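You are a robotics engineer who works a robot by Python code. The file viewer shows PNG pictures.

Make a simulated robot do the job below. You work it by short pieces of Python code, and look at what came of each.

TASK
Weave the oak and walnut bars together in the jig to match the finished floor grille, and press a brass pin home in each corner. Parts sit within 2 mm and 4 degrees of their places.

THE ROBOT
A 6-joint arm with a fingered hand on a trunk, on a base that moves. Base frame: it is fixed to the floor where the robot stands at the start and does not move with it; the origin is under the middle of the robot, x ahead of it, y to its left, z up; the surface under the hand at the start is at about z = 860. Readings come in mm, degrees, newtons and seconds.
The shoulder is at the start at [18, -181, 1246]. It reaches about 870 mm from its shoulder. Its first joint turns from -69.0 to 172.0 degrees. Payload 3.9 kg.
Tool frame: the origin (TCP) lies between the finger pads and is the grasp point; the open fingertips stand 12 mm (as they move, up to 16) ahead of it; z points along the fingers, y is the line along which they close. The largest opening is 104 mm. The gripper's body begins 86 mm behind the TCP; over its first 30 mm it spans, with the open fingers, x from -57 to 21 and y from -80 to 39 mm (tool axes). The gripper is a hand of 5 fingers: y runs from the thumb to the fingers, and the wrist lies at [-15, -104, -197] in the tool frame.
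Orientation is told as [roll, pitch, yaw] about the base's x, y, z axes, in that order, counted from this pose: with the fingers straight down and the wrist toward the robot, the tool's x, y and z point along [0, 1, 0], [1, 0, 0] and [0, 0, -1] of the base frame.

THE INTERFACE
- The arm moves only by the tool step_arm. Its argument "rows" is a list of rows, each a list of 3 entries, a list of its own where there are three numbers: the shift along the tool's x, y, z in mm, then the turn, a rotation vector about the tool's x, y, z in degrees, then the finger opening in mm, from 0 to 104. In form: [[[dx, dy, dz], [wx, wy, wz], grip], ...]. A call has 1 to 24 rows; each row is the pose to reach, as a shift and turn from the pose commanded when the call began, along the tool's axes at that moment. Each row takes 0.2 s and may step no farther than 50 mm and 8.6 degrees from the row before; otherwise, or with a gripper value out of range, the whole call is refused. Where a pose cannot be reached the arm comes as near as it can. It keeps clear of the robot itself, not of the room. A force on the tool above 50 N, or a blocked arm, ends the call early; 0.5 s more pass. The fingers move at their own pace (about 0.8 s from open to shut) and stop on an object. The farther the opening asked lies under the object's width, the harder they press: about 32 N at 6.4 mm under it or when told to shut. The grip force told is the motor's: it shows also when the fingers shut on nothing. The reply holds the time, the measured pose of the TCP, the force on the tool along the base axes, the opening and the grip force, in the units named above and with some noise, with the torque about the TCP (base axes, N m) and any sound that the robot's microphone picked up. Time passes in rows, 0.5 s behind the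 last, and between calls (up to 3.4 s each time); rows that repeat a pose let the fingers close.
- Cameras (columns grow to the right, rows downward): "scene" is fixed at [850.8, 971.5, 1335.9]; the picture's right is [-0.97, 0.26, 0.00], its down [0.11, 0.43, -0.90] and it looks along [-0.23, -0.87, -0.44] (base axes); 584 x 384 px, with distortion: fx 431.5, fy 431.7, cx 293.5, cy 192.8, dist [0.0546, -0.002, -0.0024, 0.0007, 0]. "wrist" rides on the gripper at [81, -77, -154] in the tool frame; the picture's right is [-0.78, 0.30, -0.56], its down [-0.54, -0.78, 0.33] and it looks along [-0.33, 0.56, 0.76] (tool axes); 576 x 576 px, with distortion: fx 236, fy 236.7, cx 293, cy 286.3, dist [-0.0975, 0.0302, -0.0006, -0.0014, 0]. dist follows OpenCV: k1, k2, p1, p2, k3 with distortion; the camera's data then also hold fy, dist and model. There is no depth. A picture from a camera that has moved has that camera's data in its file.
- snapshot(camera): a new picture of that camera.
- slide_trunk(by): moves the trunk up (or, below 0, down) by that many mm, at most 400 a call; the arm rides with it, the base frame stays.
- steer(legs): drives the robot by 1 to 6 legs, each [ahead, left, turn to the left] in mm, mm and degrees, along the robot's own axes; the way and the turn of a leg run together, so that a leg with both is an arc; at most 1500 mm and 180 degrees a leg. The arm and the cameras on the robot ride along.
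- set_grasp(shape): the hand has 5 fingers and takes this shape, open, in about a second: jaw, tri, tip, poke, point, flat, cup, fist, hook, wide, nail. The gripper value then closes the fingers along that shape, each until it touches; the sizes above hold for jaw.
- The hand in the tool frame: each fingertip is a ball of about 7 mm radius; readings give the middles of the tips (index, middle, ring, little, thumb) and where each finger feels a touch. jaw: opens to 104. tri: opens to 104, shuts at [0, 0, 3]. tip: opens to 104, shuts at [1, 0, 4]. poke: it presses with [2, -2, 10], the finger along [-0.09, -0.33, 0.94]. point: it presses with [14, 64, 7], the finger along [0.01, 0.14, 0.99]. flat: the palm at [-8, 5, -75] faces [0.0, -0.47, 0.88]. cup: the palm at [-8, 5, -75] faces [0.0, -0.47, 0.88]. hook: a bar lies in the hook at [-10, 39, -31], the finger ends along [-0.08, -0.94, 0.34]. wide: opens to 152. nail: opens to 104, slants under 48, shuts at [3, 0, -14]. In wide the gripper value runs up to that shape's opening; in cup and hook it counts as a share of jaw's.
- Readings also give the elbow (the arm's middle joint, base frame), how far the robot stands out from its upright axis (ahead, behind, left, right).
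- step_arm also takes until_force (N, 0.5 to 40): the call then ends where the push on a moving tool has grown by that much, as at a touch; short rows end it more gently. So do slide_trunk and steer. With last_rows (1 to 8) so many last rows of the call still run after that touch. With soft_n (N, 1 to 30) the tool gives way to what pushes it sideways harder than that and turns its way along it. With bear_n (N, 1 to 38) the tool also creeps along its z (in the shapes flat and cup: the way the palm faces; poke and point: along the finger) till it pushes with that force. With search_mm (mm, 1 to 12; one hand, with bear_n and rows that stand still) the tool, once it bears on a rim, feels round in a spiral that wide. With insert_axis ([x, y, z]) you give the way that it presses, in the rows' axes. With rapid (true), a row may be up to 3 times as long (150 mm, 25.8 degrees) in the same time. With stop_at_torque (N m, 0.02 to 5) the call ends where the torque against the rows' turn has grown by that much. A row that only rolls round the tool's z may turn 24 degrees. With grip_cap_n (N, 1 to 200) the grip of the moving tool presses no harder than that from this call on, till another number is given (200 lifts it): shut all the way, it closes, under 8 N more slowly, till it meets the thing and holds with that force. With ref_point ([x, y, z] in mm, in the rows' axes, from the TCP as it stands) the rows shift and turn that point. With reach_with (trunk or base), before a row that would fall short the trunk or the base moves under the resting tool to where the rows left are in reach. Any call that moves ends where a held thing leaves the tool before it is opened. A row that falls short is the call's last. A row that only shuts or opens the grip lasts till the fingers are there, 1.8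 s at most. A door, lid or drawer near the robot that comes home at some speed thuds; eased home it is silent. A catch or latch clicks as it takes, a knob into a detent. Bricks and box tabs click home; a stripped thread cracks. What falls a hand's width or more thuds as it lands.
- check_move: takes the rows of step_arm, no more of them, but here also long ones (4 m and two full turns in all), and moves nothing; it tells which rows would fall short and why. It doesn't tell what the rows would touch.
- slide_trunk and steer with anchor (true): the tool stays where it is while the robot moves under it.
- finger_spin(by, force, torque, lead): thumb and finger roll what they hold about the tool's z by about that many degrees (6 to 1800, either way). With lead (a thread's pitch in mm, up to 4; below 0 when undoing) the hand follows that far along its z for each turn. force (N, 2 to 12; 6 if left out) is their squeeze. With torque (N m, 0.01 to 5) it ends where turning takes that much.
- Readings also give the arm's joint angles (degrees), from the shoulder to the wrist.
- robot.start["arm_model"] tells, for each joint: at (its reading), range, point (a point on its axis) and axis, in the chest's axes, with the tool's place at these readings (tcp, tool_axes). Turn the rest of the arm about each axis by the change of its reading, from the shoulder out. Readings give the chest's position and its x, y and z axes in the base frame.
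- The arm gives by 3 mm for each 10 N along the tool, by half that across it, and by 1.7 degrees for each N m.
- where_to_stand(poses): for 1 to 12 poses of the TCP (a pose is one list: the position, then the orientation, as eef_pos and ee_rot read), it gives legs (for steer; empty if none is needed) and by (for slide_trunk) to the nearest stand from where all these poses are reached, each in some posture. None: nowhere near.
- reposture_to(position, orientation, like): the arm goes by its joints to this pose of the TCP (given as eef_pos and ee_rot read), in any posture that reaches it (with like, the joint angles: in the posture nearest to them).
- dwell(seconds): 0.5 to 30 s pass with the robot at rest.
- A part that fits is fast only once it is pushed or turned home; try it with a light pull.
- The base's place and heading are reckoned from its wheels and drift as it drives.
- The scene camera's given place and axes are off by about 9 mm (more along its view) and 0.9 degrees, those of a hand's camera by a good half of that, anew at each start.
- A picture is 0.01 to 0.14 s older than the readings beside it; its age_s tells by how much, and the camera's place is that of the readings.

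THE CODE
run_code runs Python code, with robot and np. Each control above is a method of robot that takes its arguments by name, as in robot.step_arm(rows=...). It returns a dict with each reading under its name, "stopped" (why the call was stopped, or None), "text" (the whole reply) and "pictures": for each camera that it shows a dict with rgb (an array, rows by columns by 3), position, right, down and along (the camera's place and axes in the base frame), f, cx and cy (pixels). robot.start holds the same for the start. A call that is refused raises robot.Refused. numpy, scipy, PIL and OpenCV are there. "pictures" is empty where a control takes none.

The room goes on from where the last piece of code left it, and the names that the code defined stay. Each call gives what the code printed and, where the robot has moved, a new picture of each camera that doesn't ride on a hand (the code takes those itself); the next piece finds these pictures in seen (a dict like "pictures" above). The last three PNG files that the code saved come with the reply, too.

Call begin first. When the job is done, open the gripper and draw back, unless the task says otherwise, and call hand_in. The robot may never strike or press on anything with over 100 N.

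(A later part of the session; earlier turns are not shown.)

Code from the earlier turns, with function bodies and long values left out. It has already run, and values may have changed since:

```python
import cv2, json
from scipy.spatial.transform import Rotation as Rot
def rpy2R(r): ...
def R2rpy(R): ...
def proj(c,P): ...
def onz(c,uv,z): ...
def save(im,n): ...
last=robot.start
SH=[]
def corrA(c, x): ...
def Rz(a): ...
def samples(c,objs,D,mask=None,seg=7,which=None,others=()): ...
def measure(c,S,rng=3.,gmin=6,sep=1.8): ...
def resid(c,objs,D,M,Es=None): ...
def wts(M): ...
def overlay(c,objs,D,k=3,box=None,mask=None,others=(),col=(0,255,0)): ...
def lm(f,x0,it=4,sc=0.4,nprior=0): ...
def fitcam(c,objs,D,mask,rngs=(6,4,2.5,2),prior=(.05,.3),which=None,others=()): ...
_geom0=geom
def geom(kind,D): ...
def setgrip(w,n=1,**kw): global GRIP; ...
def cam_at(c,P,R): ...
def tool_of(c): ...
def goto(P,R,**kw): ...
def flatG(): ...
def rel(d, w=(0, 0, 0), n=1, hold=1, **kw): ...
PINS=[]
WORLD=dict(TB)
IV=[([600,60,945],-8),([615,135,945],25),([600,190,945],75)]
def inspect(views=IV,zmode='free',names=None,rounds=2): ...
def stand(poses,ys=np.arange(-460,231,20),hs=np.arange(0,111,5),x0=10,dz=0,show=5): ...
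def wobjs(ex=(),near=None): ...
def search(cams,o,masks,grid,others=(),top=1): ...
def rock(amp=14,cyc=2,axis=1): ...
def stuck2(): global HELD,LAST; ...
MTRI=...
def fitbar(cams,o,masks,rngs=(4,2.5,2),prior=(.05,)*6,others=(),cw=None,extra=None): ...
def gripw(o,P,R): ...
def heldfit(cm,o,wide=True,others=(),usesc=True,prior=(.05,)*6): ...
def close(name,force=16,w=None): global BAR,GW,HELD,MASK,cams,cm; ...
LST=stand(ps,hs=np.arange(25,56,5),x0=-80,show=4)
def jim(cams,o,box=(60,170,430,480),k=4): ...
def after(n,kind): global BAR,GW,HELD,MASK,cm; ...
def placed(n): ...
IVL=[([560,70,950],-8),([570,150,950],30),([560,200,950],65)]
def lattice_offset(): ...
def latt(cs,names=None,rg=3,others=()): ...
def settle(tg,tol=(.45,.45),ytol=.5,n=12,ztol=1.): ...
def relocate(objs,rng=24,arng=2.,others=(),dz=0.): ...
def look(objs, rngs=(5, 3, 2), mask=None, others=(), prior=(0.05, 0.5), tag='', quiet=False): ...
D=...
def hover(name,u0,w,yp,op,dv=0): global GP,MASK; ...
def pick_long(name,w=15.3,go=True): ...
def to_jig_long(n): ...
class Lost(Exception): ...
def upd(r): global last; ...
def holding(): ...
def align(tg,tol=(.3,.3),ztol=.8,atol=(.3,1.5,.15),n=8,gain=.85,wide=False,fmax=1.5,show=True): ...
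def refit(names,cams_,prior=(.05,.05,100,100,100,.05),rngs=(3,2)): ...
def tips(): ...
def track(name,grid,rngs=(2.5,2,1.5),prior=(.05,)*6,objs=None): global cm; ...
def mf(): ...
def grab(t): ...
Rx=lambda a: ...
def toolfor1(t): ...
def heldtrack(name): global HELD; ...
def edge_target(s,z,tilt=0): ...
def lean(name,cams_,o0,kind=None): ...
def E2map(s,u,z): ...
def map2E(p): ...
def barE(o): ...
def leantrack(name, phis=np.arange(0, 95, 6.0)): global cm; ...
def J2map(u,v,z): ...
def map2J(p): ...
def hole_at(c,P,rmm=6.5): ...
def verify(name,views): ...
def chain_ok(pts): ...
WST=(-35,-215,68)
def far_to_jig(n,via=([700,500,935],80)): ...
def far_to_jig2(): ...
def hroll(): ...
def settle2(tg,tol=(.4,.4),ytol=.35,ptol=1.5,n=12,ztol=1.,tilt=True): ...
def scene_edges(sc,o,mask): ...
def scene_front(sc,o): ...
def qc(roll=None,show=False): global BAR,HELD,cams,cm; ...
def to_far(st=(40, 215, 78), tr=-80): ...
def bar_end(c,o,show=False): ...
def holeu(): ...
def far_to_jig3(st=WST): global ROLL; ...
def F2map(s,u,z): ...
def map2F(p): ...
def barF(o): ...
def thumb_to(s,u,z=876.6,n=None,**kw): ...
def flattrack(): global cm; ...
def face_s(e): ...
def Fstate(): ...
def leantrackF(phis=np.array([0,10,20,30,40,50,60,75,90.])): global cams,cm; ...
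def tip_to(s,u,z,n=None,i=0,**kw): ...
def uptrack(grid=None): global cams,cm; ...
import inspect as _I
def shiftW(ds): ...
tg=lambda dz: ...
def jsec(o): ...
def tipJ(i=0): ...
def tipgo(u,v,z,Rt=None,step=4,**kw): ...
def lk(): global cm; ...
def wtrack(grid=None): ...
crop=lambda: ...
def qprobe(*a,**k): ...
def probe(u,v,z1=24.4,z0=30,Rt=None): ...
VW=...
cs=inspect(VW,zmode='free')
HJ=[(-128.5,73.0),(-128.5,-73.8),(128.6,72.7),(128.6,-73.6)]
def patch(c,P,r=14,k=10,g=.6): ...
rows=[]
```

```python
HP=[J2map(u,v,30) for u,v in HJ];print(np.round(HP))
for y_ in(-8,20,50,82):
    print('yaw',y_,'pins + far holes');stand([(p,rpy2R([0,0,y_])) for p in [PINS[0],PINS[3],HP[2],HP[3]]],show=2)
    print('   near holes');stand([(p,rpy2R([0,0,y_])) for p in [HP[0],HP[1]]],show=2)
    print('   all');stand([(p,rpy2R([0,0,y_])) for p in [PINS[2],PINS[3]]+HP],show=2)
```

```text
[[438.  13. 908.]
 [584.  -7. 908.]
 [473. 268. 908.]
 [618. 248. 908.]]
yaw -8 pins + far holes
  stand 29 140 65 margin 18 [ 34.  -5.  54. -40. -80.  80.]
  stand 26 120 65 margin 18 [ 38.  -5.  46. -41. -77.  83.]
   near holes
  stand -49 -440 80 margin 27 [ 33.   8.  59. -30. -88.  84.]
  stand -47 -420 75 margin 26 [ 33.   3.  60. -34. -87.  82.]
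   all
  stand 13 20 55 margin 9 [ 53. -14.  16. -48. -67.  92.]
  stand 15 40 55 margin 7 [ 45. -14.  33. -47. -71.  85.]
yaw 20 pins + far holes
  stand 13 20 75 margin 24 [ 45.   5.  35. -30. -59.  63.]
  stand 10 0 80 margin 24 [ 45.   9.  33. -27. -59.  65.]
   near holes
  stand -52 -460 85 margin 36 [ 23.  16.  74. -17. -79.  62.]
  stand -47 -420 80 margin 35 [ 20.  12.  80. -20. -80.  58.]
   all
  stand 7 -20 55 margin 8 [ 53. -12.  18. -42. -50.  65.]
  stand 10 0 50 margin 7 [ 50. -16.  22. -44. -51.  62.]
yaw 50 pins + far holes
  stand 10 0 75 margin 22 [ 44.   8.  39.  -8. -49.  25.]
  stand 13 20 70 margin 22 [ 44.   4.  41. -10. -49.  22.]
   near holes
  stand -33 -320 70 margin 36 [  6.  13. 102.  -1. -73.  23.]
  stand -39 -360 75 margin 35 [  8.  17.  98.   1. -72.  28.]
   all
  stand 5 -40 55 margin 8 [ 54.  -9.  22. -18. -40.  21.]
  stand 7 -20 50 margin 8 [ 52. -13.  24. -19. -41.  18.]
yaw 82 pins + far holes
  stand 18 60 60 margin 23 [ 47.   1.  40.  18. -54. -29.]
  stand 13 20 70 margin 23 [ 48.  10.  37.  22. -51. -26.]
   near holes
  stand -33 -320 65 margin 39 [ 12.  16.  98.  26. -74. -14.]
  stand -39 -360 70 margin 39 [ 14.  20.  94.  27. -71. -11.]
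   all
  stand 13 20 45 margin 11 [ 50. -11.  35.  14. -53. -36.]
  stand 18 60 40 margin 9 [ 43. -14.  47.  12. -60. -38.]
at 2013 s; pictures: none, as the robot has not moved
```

```python
PST=(18,60,60)
to_far(PST,0)
r=upd(robot.set_grasp(shape='tri'));SHAPE='tri';MASK=MTRI;setgrip(24,3)
print(chain_ok([([620,300,960],70),([580,400,940],60)]))
goto([620,300,960],70,step=25);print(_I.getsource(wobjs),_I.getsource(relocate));print(WORLD.keys())
relocate(wobjs());save(SH[-1]['rgb'],'a.png')
```

```text
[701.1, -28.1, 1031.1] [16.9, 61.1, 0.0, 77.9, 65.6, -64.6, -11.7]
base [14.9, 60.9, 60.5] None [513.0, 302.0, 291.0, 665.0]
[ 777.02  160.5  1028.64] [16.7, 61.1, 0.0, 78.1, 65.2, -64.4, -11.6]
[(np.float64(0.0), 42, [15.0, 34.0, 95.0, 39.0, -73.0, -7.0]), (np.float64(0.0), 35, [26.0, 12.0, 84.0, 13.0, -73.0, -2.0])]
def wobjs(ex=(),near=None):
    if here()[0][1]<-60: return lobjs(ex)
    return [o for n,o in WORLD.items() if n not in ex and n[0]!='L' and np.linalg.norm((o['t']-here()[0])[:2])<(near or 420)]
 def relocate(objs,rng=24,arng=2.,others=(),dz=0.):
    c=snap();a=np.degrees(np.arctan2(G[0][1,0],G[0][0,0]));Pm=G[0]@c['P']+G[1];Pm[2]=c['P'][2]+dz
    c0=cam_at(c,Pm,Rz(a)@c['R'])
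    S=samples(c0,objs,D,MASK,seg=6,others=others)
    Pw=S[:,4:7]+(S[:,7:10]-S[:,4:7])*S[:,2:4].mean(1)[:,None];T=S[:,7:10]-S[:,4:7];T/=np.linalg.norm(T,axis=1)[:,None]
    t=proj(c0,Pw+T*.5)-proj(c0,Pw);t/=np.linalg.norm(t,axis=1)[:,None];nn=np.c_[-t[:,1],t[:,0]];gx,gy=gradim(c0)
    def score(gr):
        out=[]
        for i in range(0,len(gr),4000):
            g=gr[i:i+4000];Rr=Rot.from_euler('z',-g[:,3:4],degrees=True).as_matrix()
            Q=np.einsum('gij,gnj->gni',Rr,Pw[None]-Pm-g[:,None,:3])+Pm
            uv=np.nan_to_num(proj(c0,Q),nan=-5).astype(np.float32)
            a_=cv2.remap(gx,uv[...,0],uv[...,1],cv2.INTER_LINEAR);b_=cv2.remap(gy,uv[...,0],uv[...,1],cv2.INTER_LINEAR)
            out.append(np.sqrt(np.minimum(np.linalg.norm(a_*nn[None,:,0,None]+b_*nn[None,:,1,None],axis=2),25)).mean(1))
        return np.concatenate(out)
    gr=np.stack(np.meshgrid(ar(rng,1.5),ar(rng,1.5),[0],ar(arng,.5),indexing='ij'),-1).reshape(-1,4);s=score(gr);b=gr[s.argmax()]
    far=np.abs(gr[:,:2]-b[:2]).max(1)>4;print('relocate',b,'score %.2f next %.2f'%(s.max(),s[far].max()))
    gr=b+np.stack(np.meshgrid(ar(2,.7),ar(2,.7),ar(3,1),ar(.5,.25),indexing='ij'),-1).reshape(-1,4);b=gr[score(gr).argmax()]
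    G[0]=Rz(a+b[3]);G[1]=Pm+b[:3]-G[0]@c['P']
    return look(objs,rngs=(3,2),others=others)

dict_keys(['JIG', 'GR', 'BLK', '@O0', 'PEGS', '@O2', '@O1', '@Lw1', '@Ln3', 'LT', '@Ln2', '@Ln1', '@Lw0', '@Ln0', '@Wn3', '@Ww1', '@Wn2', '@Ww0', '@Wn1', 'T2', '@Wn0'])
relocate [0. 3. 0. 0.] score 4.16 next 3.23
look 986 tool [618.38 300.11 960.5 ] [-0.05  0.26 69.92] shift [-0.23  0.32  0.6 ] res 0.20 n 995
at 2025 s; pictures: scene, a.png
```

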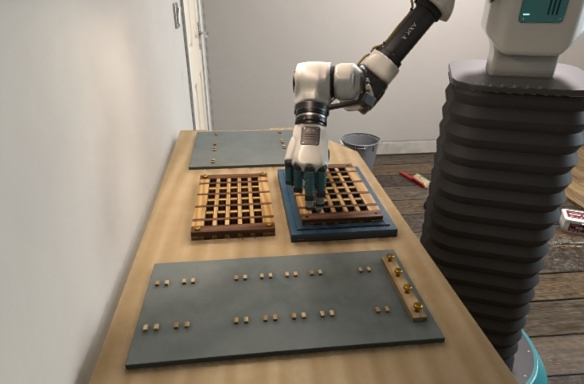

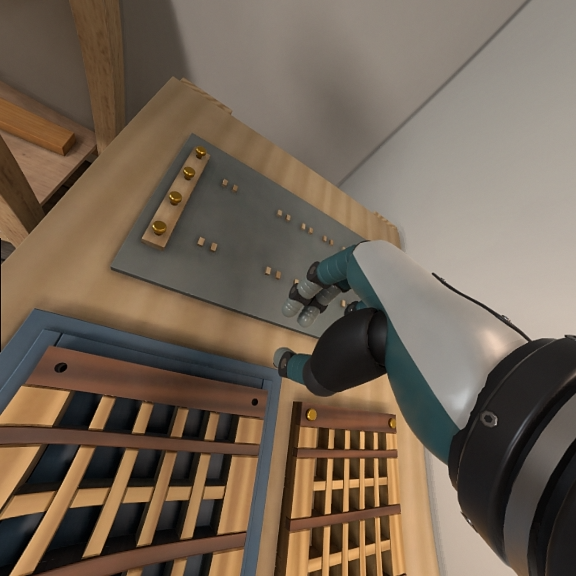

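```python
def tiltR(yaw,deg):
    # lean the hand so that its camera sinks
    R=rpy2R([0,0,yaw]);c=R@np.array([81,-77,0.]);c/=np.linalg.norm(c);ax=np.cross([0,0,1],c)
    return Rot.from_rotvec(np.radians(deg)*ax).as_matrix()@R
VP=[([570,400,925],rpy2R([0,0,75])),([560,450,925],rpy2R([0,0,40])),([570,470,930],tiltR(60,25)),([590,430,930],tiltR(30,25)),([560,400,925],rpy2R([0,0,10]))]
print(chain_ok(VP))
for P_,R_ in VP: print((np.array(P_)+R_@[81,-77,-154]).round(),(np.array(P_)+R_@[-15,-104,-197]).round())
```

```text
[(np.float64(0.0), 38, [26.0, 15.0, 82.0, 25.0, -73.0, -17.0]), (np.float64(0.0), 24, [31.0, 1.0, 72.0, -12.0, -67.0, 21.0]), (np.float64(0.0), 21, [24.0, -2.0, 74.0, -20.0, -44.0, 0.0]), (np.float64(0.0), 19, [27.0, -4.0, 64.0, -50.0, -56.0, 40.0]), (np.float64(0.0), 19, [27.0, -1.0, 74.0, -29.0, -77.0, 50.0])]
[ 472.  347. 1079.] [ 558.  296. 1122.]
[ 449.  463. 1079.] [ 490.  372. 1122.]
[ 408.  431. 1022.] [ 456.  354. 1083.]
[ 430.  477. 1022.] [ 433.  387. 1083.]
[ 470.  466. 1079.] [ 460.  367. 1122.]
at 2025 s; pictures: none, as the robot has not moved
```

```python
cp_=[]
for P_,R_ in VP:
    goto(P_,R_,step=25,astep=5);cp_.append(look(wobjs(),quiet=True))
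rows=[np.hstack([patch(c,p+[0,0,-3],r=20,k=7) for c in cp_]) for p in PINS]
save(np.vstack(rows),'a.png');save(cp_[2]['rgb'],'b.png')
```

```text
look 987 tool [569.05 402.66 925.01] [ 0.48  0.61 74.73] shift [ 1.14  0.33 -0.9 ] res 0.25 n 429 DOUBTFUL
at 2037 s; pictures: scene, a.png, b.png
```

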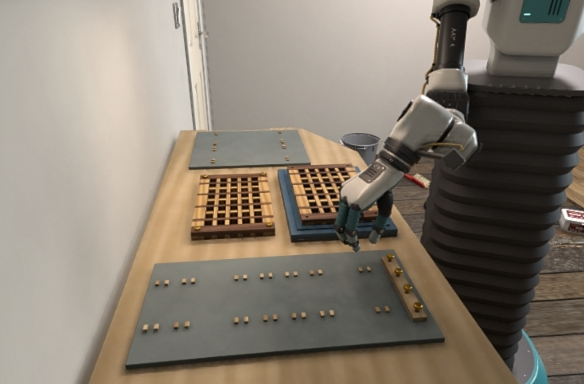

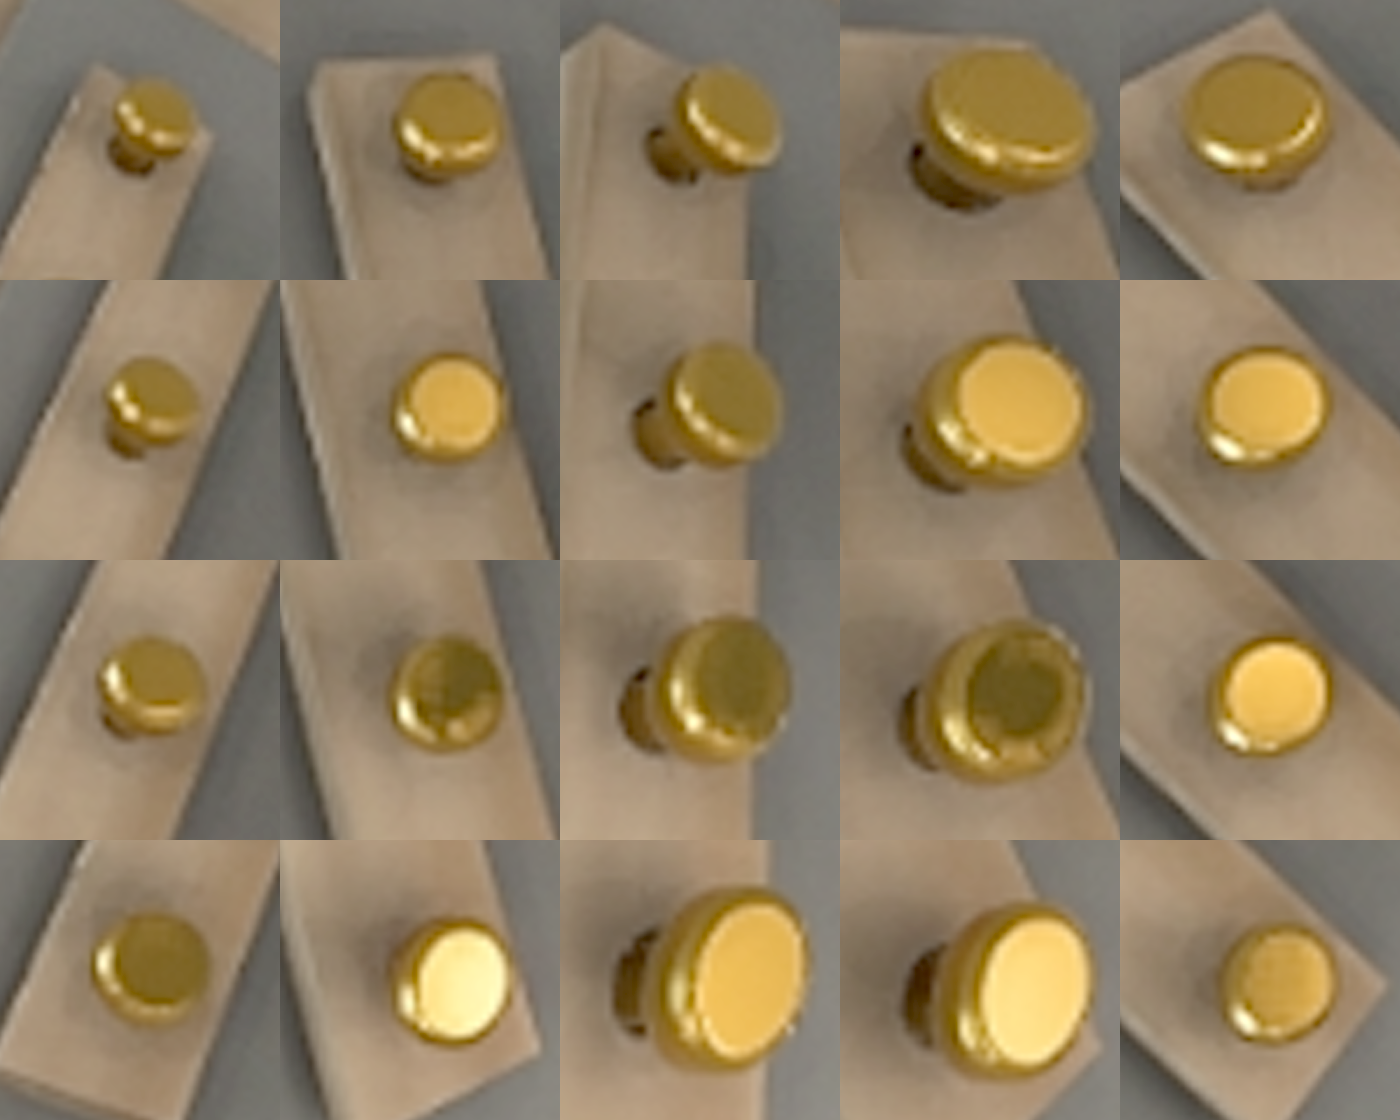

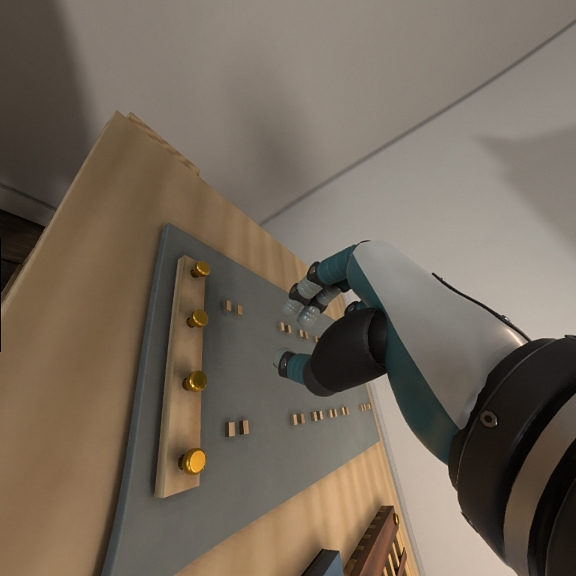

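```python
from scipy.optimize import least_squares
from scipy.ndimage import map_coordinates as mapc
print(last['grip_width'],last['fingertips'])
def yel(c):
    if 'yel' not in c or c.get('yel_i')!=c['i']:
        w=c['rgb'].astype(np.float32);c['yel']=cv2.GaussianBlur((w[...,0]+w[...,1])/2-w[...,2]*1.25,(0,0),.5);c['yel_i']=c['i']
    return c['yel']
TH=np.linspace(0,2*np.pi,72,endpoint=False)
def ring(C,ax,r):
    a=np.cross(ax,[1,0,0]);a/=np.linalg.norm(a);b=np.cross(ax,a);return C+r*(np.outer(np.cos(TH),a)+np.outer(np.sin(TH),b))
def headpts(top,ax,rh,hh,fl=1.):
    # top: middle of the head's top face, ax: up
    return np.vstack([ring(top-ax*dz,ax,rh-dr) for dz,dr in((0,fl),(.3*fl,.3*fl),(fl,0),(hh-fl,0),(hh-.3*fl,.3*fl),(hh,fl))])
NA=np.c_[np.cos(TH[::2]),np.sin(TH[::2])]
def support(c,pts):
    uv=proj(c,pts);j=(uv@NA.T).argmax(0);return uv[j]
def edge_along(c,q,nn,rg=2.5):
    s=np.arange(-rg,rg+.01,.25);P_=q[:,None]+s[None,:,None]*nn[:,None];v=mapc(yel(c),[P_[...,1],P_[...,0]],order=1)
    g=-np.gradient(v,axis=1)*4;j=g.argmax(1);k=np.arange(len(q));gm=g[k,j]
    wv=np.clip(g-gm[:,None]*.6,0,None)*(np.abs(np.arange(len(s))[None]-j[:,None])<=4)
    off=(wv*s).sum(1)/(wv.sum(1)+1e-9);return off,gm*(j>0)*(j<len(s)-1)
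UP=np.array([0,0,1.])
def fitpins(cs_,tops,rh=6.3,hh=4.,free=True,it=3):
    tops=np.array(tops,float);x=np.r_[tops[:,:2].ravel(),tops[:,2].mean(),rh,hh];N=len(tops)
    mk=lambda x,i:headpts(np.r_[x[2*i:2*i+2],x[2*N]],UP,x[-2],x[-1])
    for k in range(it):
        Ms=[]
        for c in cs_:
            for i in range(N):
                q=support(c,mk(x,i))
                if not np.isfinite(q).all() or q.min()<6 or q.max()>570: continue
                off,g=edge_along(c,q,NA,3 if k==0 else 2);dn=proj(c,np.r_[x[2*i:2*i+2],x[2*N]-8])-proj(c,np.r_[x[2*i:2*i+2],x[2*N]]);dn=dn.ravel()/np.linalg.norm(dn)
                ok=(g>6)&(NA@dn<.8)&~MASK[q[:,1].astype(int),q[:,0].astype(int)].astype(bool)
                if ok.sum()>8: Ms.append((c,i,ok,((q*NA).sum(1)+off)[ok]))
        f=lambda x:np.concatenate([(support(c,mk(x,i))*NA).sum(1)[ok]-h for c,i,ok,h in Ms]+[[0,0] if free else [(x[-2]-rh)*50,(x[-1]-hh)*50]])
        r=least_squares(f,x,loss='soft_l1',f_scale=.3,diff_step=None,x_scale=1.,jac=lambda x:np.array([(f(x+e_*.05)-f(x-e_*.05))/.1 for e_ in np.eye(len(x))]).T,max_nfev=12);x=r.x
    print('pins',x[:2*N].reshape(-1,2).round(2).tolist(),'top %.2f rh %.2f hh %.2f'%tuple(x[-3:]),'res %.2f'%np.median(np.abs(r.fun)),len(Ms))
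    return [np.r_[x[2*i:2*i+2],x[2*N]] for i in range(N)],x[-2],x[-1]
PT4,RH,HH=fitpins(cp_,[np.r_[p[:2],887.5] for p in PINS])
def pdraw(c,top,ax=UP,r=20,k=7,rs=3.1,L=None,extra=()):
    cen=top-ax*5;im=patch(c,cen,r,k).copy();a=proj(c,cen).ravel()
    T=lambda uv:((uv-a+r)*k-.5)
    for q in T(support(c,headpts(top,ax,RH,HH))): cv2.circle(im,tuple(q.round().astype(int).tolist()),1,(0,0,255),-1)
    for pts in ([ring(top-ax*L,ax,rs)] if L else [])+list(extra):
        for q in T(proj(c,pts[::3])): cv2.circle(im,tuple(q.round().astype(int).tolist()),1,(0,255,0),-1)
    return im
save(np.vstack([np.hstack([pdraw(c,p,L=p[2]-875.8) for c in cp_]) for p in PT4]),'a.png')
```

```text
24.9 [[9.1, 19.0, 3.8], [-9.3, 19.0, 3.0], [-24.5, -7.1, -56.0], [-35.9, -7.2, -61.6], [-0.4, -19.7, 3.3]]
pins [[523.57, 535.72], [517.8, 492.2], [511.85, 448.53], [505.98, 405.06]] top 889.01 rh 6.26 hh 3.44 res 0.47 20
at 2037 s; pictures: a.png
```

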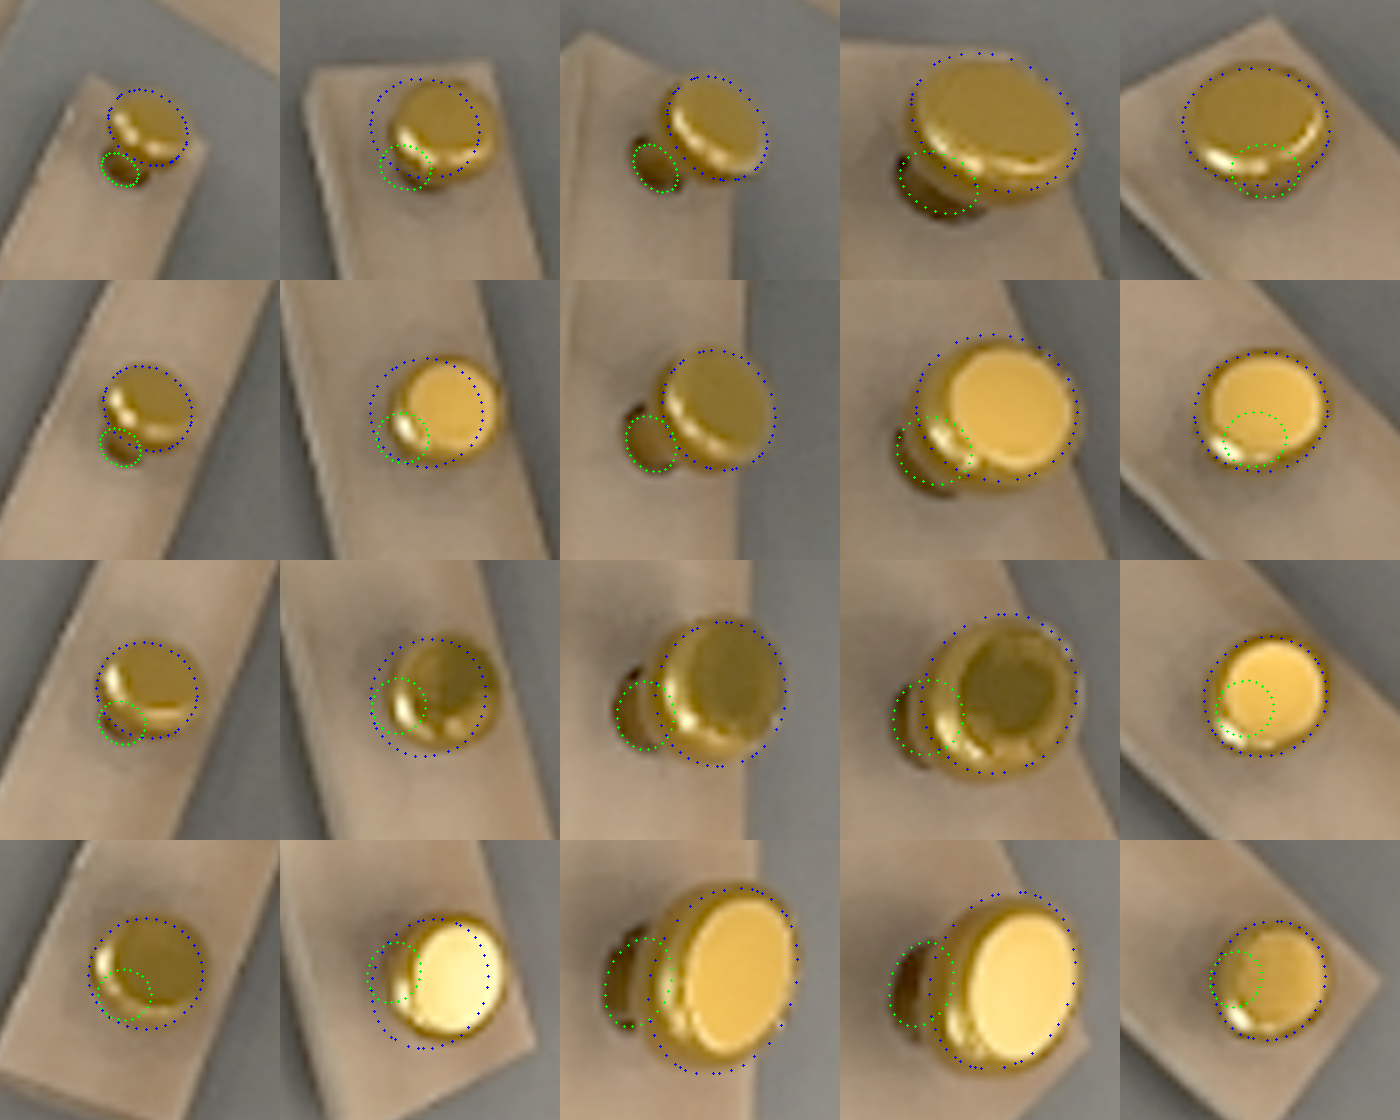

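```python
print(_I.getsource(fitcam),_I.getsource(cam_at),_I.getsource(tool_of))
ob=[WORLD[k] for k in('BLK','T2','PEGS','GR','JIG')]
save(overlay(cp_[1],wobjs(),D,2,None,MASK),'a.png');save(overlay(cp_[0],wobjs(),D,2,None,MASK),'b.png')
for c in cp_: print(tool_of(c)[0],tool_of(c)[0]-c['P'],R2rpy(tool_of(c)[1])-R2rpy(c['R']))
```

```text
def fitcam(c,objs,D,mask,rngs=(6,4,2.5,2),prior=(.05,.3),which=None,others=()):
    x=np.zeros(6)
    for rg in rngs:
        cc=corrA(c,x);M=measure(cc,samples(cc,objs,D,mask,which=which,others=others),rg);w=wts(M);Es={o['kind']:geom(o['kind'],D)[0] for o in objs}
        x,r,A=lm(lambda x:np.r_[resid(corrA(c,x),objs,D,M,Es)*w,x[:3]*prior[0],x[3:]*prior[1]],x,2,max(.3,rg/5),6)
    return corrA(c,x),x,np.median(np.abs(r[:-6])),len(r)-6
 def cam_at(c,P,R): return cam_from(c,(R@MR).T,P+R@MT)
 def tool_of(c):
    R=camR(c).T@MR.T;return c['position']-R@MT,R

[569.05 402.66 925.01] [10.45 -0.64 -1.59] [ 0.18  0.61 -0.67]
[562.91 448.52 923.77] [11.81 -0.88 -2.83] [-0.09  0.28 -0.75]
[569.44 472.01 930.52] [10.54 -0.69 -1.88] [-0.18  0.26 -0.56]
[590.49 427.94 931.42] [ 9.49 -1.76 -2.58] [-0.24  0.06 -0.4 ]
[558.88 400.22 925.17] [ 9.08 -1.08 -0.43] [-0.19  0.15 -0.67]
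at 2037 s; pictures: a.png, b.png
```

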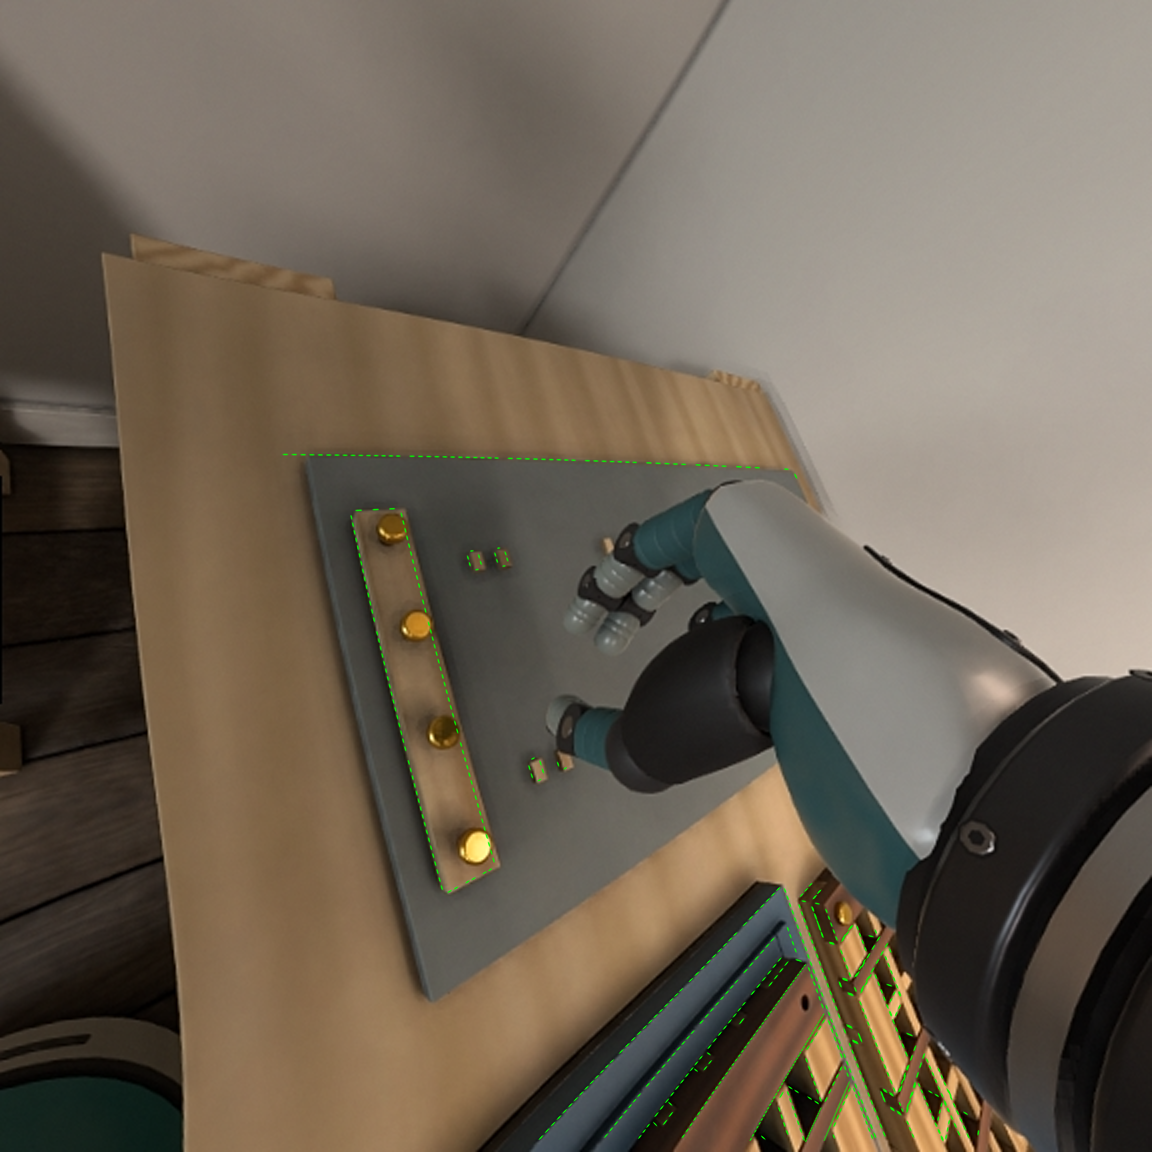

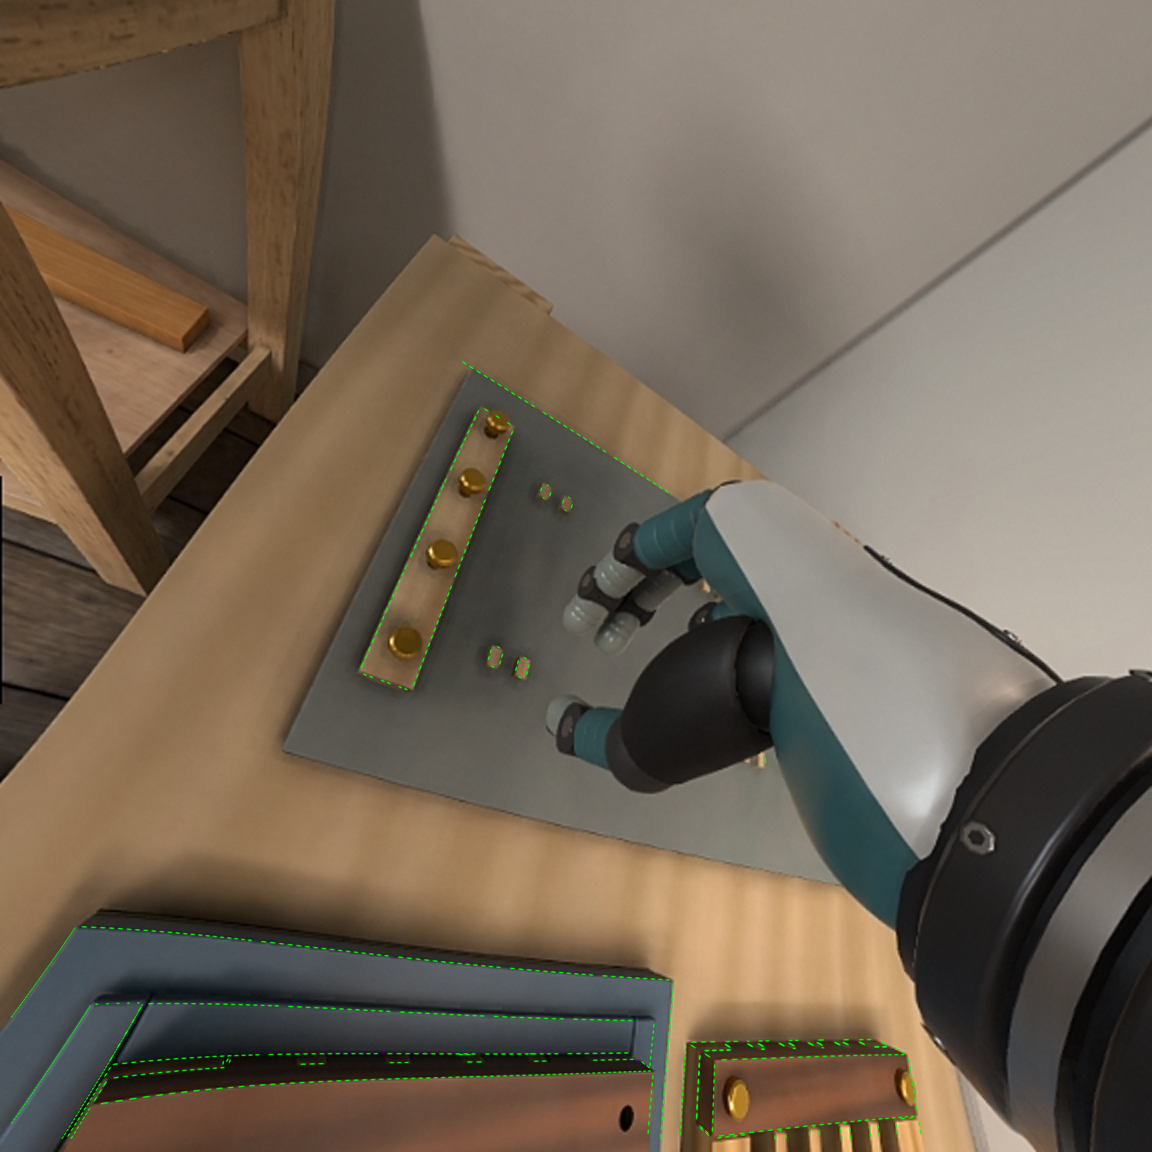

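```python
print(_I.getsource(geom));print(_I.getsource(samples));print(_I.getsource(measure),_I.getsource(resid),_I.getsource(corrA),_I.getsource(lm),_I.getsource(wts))
print(WORLD['T2'],geom(WORLD['T2']['kind'],D),geom('block',D))
```

```text
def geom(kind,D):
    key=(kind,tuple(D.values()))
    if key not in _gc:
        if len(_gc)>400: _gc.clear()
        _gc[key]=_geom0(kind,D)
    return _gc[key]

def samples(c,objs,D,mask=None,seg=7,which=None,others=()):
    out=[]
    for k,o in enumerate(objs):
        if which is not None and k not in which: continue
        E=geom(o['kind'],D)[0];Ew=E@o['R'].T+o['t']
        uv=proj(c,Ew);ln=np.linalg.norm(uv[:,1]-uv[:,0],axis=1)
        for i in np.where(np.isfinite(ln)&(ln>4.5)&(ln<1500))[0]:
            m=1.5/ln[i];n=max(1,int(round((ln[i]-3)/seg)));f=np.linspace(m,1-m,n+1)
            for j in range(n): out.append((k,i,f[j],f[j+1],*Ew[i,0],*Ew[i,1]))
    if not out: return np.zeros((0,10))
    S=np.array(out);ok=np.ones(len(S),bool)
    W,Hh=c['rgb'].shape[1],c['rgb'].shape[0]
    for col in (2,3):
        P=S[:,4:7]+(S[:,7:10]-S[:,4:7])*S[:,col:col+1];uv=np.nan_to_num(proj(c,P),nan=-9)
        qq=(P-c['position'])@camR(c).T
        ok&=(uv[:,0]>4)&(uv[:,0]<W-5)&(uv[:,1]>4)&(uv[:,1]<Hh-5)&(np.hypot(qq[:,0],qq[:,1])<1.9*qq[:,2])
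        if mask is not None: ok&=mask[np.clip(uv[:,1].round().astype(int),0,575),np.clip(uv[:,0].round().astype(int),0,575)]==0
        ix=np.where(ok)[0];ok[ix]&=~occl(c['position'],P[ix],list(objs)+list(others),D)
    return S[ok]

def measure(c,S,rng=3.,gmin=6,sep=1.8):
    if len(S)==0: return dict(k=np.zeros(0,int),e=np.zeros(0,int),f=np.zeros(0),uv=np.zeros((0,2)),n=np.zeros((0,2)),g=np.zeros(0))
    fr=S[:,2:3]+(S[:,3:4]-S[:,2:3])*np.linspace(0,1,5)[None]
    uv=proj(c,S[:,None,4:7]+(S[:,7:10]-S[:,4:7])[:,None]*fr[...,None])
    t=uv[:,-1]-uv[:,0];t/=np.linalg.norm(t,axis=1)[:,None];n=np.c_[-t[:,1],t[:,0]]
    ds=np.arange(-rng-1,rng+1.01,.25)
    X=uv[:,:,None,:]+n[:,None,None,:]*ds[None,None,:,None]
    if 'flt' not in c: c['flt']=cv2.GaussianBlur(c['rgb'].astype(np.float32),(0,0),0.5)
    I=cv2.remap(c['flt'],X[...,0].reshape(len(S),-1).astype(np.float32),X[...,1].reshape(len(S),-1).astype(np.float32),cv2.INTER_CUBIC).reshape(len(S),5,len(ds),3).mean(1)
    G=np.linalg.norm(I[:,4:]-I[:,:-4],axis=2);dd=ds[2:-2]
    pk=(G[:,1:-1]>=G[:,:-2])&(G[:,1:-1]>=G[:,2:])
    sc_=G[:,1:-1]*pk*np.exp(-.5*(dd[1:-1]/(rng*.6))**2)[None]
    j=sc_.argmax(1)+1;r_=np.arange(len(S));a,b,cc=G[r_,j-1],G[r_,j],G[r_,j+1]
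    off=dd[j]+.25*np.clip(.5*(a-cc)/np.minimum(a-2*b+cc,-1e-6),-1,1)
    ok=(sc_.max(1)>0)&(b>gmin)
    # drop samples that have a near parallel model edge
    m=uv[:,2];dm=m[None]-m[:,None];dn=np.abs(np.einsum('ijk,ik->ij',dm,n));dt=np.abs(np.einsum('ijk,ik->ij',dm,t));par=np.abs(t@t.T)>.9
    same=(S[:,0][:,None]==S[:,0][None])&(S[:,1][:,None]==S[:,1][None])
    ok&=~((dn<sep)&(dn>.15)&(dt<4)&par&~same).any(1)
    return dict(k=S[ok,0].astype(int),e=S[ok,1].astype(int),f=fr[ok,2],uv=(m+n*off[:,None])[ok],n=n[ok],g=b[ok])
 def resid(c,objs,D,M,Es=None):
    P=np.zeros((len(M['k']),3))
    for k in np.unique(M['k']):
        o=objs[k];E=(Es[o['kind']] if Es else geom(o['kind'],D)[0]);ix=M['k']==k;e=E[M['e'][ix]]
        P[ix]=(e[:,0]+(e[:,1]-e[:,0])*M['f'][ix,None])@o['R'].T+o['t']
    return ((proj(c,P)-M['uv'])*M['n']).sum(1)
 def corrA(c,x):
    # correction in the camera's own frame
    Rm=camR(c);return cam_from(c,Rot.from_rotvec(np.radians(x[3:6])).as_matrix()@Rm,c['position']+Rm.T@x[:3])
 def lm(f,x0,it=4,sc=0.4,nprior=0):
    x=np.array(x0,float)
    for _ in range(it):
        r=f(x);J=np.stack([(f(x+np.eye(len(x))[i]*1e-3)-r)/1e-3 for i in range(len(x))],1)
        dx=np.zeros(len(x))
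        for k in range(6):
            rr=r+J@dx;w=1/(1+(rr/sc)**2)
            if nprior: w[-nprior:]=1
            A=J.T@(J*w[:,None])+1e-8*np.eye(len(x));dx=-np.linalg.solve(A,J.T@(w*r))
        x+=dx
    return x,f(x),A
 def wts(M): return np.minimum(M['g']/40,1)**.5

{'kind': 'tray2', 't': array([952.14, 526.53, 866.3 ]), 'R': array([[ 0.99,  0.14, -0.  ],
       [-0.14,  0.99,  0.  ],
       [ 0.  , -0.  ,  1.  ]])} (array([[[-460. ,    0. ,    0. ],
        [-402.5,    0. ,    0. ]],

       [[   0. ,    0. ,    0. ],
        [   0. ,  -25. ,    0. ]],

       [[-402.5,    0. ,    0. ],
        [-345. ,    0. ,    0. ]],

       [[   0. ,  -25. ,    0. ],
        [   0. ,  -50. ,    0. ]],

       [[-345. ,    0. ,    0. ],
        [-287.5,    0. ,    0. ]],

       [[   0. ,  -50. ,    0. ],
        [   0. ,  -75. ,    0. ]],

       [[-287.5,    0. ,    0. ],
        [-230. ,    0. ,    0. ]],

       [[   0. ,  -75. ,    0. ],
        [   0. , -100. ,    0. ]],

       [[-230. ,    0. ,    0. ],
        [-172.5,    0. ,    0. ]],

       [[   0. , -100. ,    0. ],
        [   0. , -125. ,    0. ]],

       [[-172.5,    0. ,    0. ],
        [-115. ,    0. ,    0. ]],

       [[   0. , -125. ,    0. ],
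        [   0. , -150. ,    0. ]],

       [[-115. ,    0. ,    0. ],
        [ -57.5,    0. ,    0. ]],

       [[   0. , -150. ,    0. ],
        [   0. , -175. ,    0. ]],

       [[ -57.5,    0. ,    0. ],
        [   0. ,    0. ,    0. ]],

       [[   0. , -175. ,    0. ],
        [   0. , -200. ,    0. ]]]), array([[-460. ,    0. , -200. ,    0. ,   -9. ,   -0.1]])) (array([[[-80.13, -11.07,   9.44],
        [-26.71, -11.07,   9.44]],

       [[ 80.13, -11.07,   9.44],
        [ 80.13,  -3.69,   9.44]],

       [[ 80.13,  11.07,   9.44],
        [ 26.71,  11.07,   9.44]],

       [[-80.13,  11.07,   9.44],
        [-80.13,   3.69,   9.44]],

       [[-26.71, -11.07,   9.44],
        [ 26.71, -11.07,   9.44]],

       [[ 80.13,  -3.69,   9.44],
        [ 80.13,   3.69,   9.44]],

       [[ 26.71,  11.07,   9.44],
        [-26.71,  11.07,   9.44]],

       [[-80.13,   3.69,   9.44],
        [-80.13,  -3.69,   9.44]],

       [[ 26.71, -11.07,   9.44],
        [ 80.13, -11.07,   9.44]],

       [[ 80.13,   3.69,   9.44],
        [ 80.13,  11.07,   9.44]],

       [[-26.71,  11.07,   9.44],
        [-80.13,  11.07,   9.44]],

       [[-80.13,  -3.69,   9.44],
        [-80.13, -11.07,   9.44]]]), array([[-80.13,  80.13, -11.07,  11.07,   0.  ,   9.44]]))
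at 2037 s; pictures: none, as the robot has not moved
```

```python
T2=WORLD['T2']
for c,uv in((cp_[0],(285/2,749/2)),(cp_[1],(433/2,998/2)),(cp_[1],(308/2,458/2))):
    p_=np.ravel(onz(c,np.array(uv),866.3));print(p_,T2['R'].T@(p_-T2['t']))
if '_geomA' not in globals(): _geomA=_geom0
def segs(a,b,n): a=np.array(a,float);b=np.array(b,float);return [[a+(b-a)*k/n,a+(b-a)*(k+1)/n] for k in range(n)]
def _geom0(kind,D):
    if kind=='block2':
        L,W,H=D['BL']/2,D['BW']/2,D['Bh'];E=[]
        for z in(0.05,H):
            for s in(-1,1): E+=segs([-L,s*W,z],[L,s*W,z],3)+segs([s*L,-W,z],[s*L,W,z],1)
        return np.array(E),np.array([[-L,L,-W,W,0,H]])
    if kind=='tray3':
        a,b=D['tx'],D['ty'];E=segs([-a,0,0],[0,0,0],8)+segs([0,0,0],[0,-b,0],4)+segs([-a,-b,0],[0,-b,0],8)+segs([-a,-b,0],[-a,0,0],4)+segs([-a,-b,-9.3],[0,-b,-9.3],8)+segs([-a,-b,-9.3],[-a,0,-9.3],4)
        return np.array(E),np.array([[-a,0,-b,0,-9.4,-.1]])
    return _geomA(kind,D)
```

```text
[476.38 360.63 866.3 ] [-448.94 -228.75    0.  ]
[478.24 359.96 866.3 ] [-447.   -229.17    0.  ]
[508.55 584.83 866.3 ] [-447.39   -2.26    0.  ]
at 2037 s; pictures: none, as the robot has not moved
```

```python
D['tx'],D['ty']=448.,229.
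WORLD['T2']=dict(T2,kind='tray3');WORLD['BLK']=dict(WORLD['BLK'],kind='block2')
def pinmeas(c,tops,rg=2.5):
    out=[]
    for i,t in enumerate(tops):
        q=support(c,headpts(t,UP,RH,HH))
        if not np.isfinite(q).all() or q.min()<6 or q.max()>570: continue
        off,g=edge_along(c,q,NA,rg);dn=(proj(c,t-[0,0,8])-proj(c,t)).ravel();dn/=np.linalg.norm(dn)
        ok=(g>6)&(NA@dn<.8)&~MASK[q[:,1].astype(int),q[:,0].astype(int)].astype(bool)
        if ok.sum()>8: out.append((i,ok,((q*NA).sum(1)+off)[ok]))
    return out
def bundle(cs_,tops,rgs=(4,2.5,2)):
    global RH,HH
    keys=['tx','ty','BL','BW','Bh'];N=len(tops);tops=np.array(tops)
    for rg in rgs:
        names=[k for k in WORLD if k!='LT'];ob=[WORLD[k] for k in names];ib=names.index('BLK')
        Ms=[measure(c,samples(c,ob,D,MASK),rg) for c in cs_];Ps=[pinmeas(c,tops,rg) for c in cs_];ws=[wts(M) for M in Ms];B=WORLD['BLK']
        def un(x):
            D2=dict(D);D2.update({k:D[k]+x[j] for j,k in enumerate(keys)})
            o2=list(ob);o2[ib]=dict(B,t=B['t']+[x[5],x[6],0],R=Rz(x[7])@B['R'])
            tp=tops+np.c_[x[11:11+2*N].reshape(-1,2),np.full(N,x[8])]
            return D2,o2,tp,RH+x[9],HH+x[10],[corrA(c,x[11+2*N+6*j:17+2*N+6*j]) for j,c in enumerate(cs_)]
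        def f(x):
            D2,o2,tp,rh,hh,cc=un(x);Es={o['kind']:(geom(o['kind'],D)[0] if o['kind'] not in('block2','tray3') else _geom0(o['kind'],D2)[0]) for o in o2};r=[]
            for c,M,w,Pm in zip(cc,Ms,ws,Ps):
                r.append(resid(c,o2,D2,M,Es)*w)
                for i,ok,h in Pm: r.append(((support(c,headpts(tp[i],UP,rh,hh))*NA).sum(1)[ok]-h)*.8)
            return np.concatenate(r+[x*np.r_[[.1]*(11+2*N),[.1,.1,.1,1,1,1]*len(cs_)]])
        nx=11+2*N+6*len(cs_);x,r,A=lm(f,np.zeros(nx),2,max(.3,rg/5),nx)
        D2,o2,tops,RH,HH,cs_=un(x);D.update(D2);WORLD['BLK']=o2[ib]
        print('res %.2f'%np.median(np.abs(r[:-nx])),{k:round(D[k],2) for k in keys},WORLD['BLK']['t'],'rh %.2f hh %.2f'%(RH,HH),tops.round(2).tolist())
    return cs_,list(tops)
cp2,PT4=bundle(cp_,PT4)
for c in cp2: print(tool_of(c)[0],tool_of(c)[0]-c['P'],R2rpy(tool_of(c)[1])-R2rpy(c['R']))
save(np.vstack([np.hstack([pdraw(c,p,L=p[2]-866.3-D['Bh']) for c in cp2]) for p in PT4]),'a.png');save(overlay(cp2[1],wobjs(),D,2,None,MASK),'b.png')
```

```text
res 0.25 {'tx': np.float64(449.74), 'ty': np.float64(230.14), 'BL': np.float64(161.42), 'BW': np.float64(22.51), 'Bh': np.float64(8.82)} [515.36 470.49 866.3 ] rh 6.15 hh 4.09 [[524.13, 536.49, 888.08], [518.29, 492.54, 888.08], [512.37, 448.65, 888.08], [506.54, 404.45, 888.08]]
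res 0.21 {'tx': np.float64(449.87), 'ty': np.float64(230.25), 'BL': np.float64(161.32), 'BW': np.float64(22.28), 'Bh': np.float64(9.18)} [515.41 470.42 866.3 ] rh 6.20 hh 4.43 [[524.09, 536.36, 888.38], [518.19, 492.5, 888.38], [512.34, 448.67, 888.38], [506.51, 404.52, 888.38]]
res 0.19 {'tx': np.float64(449.92), 'ty': np.float64(230.31), 'BL': np.float64(161.36), 'BW': np.float64(22.25), 'Bh': np.float64(9.25)} [515.39 470.4  866.3 ] rh 6.20 hh 4.81 [[524.04, 536.32, 888.5], [518.11, 492.45, 888.5], [512.3, 448.63, 888.5], [506.45, 404.52, 888.5]]
[569.07 402.52 924.79] [10.47 -0.78 -1.81] [ 0.12  0.58 -0.69]
[560.81 449.16 924.18] [ 9.71 -0.24 -2.42] [-0.18  0.21 -0.52]
[569.06 471.38 931.12] [10.16 -1.32 -1.28] [-0.04  0.19 -0.52]
[590.51 428.57 931.6 ] [ 9.51 -1.13 -2.4 ] [-0.24  0.15 -0.49]
[558.98 400.32 925.16] [ 9.18 -0.98 -0.44] [-0.2   0.18 -0.69]
at 2037 s; pictures: a.png, b.png
```

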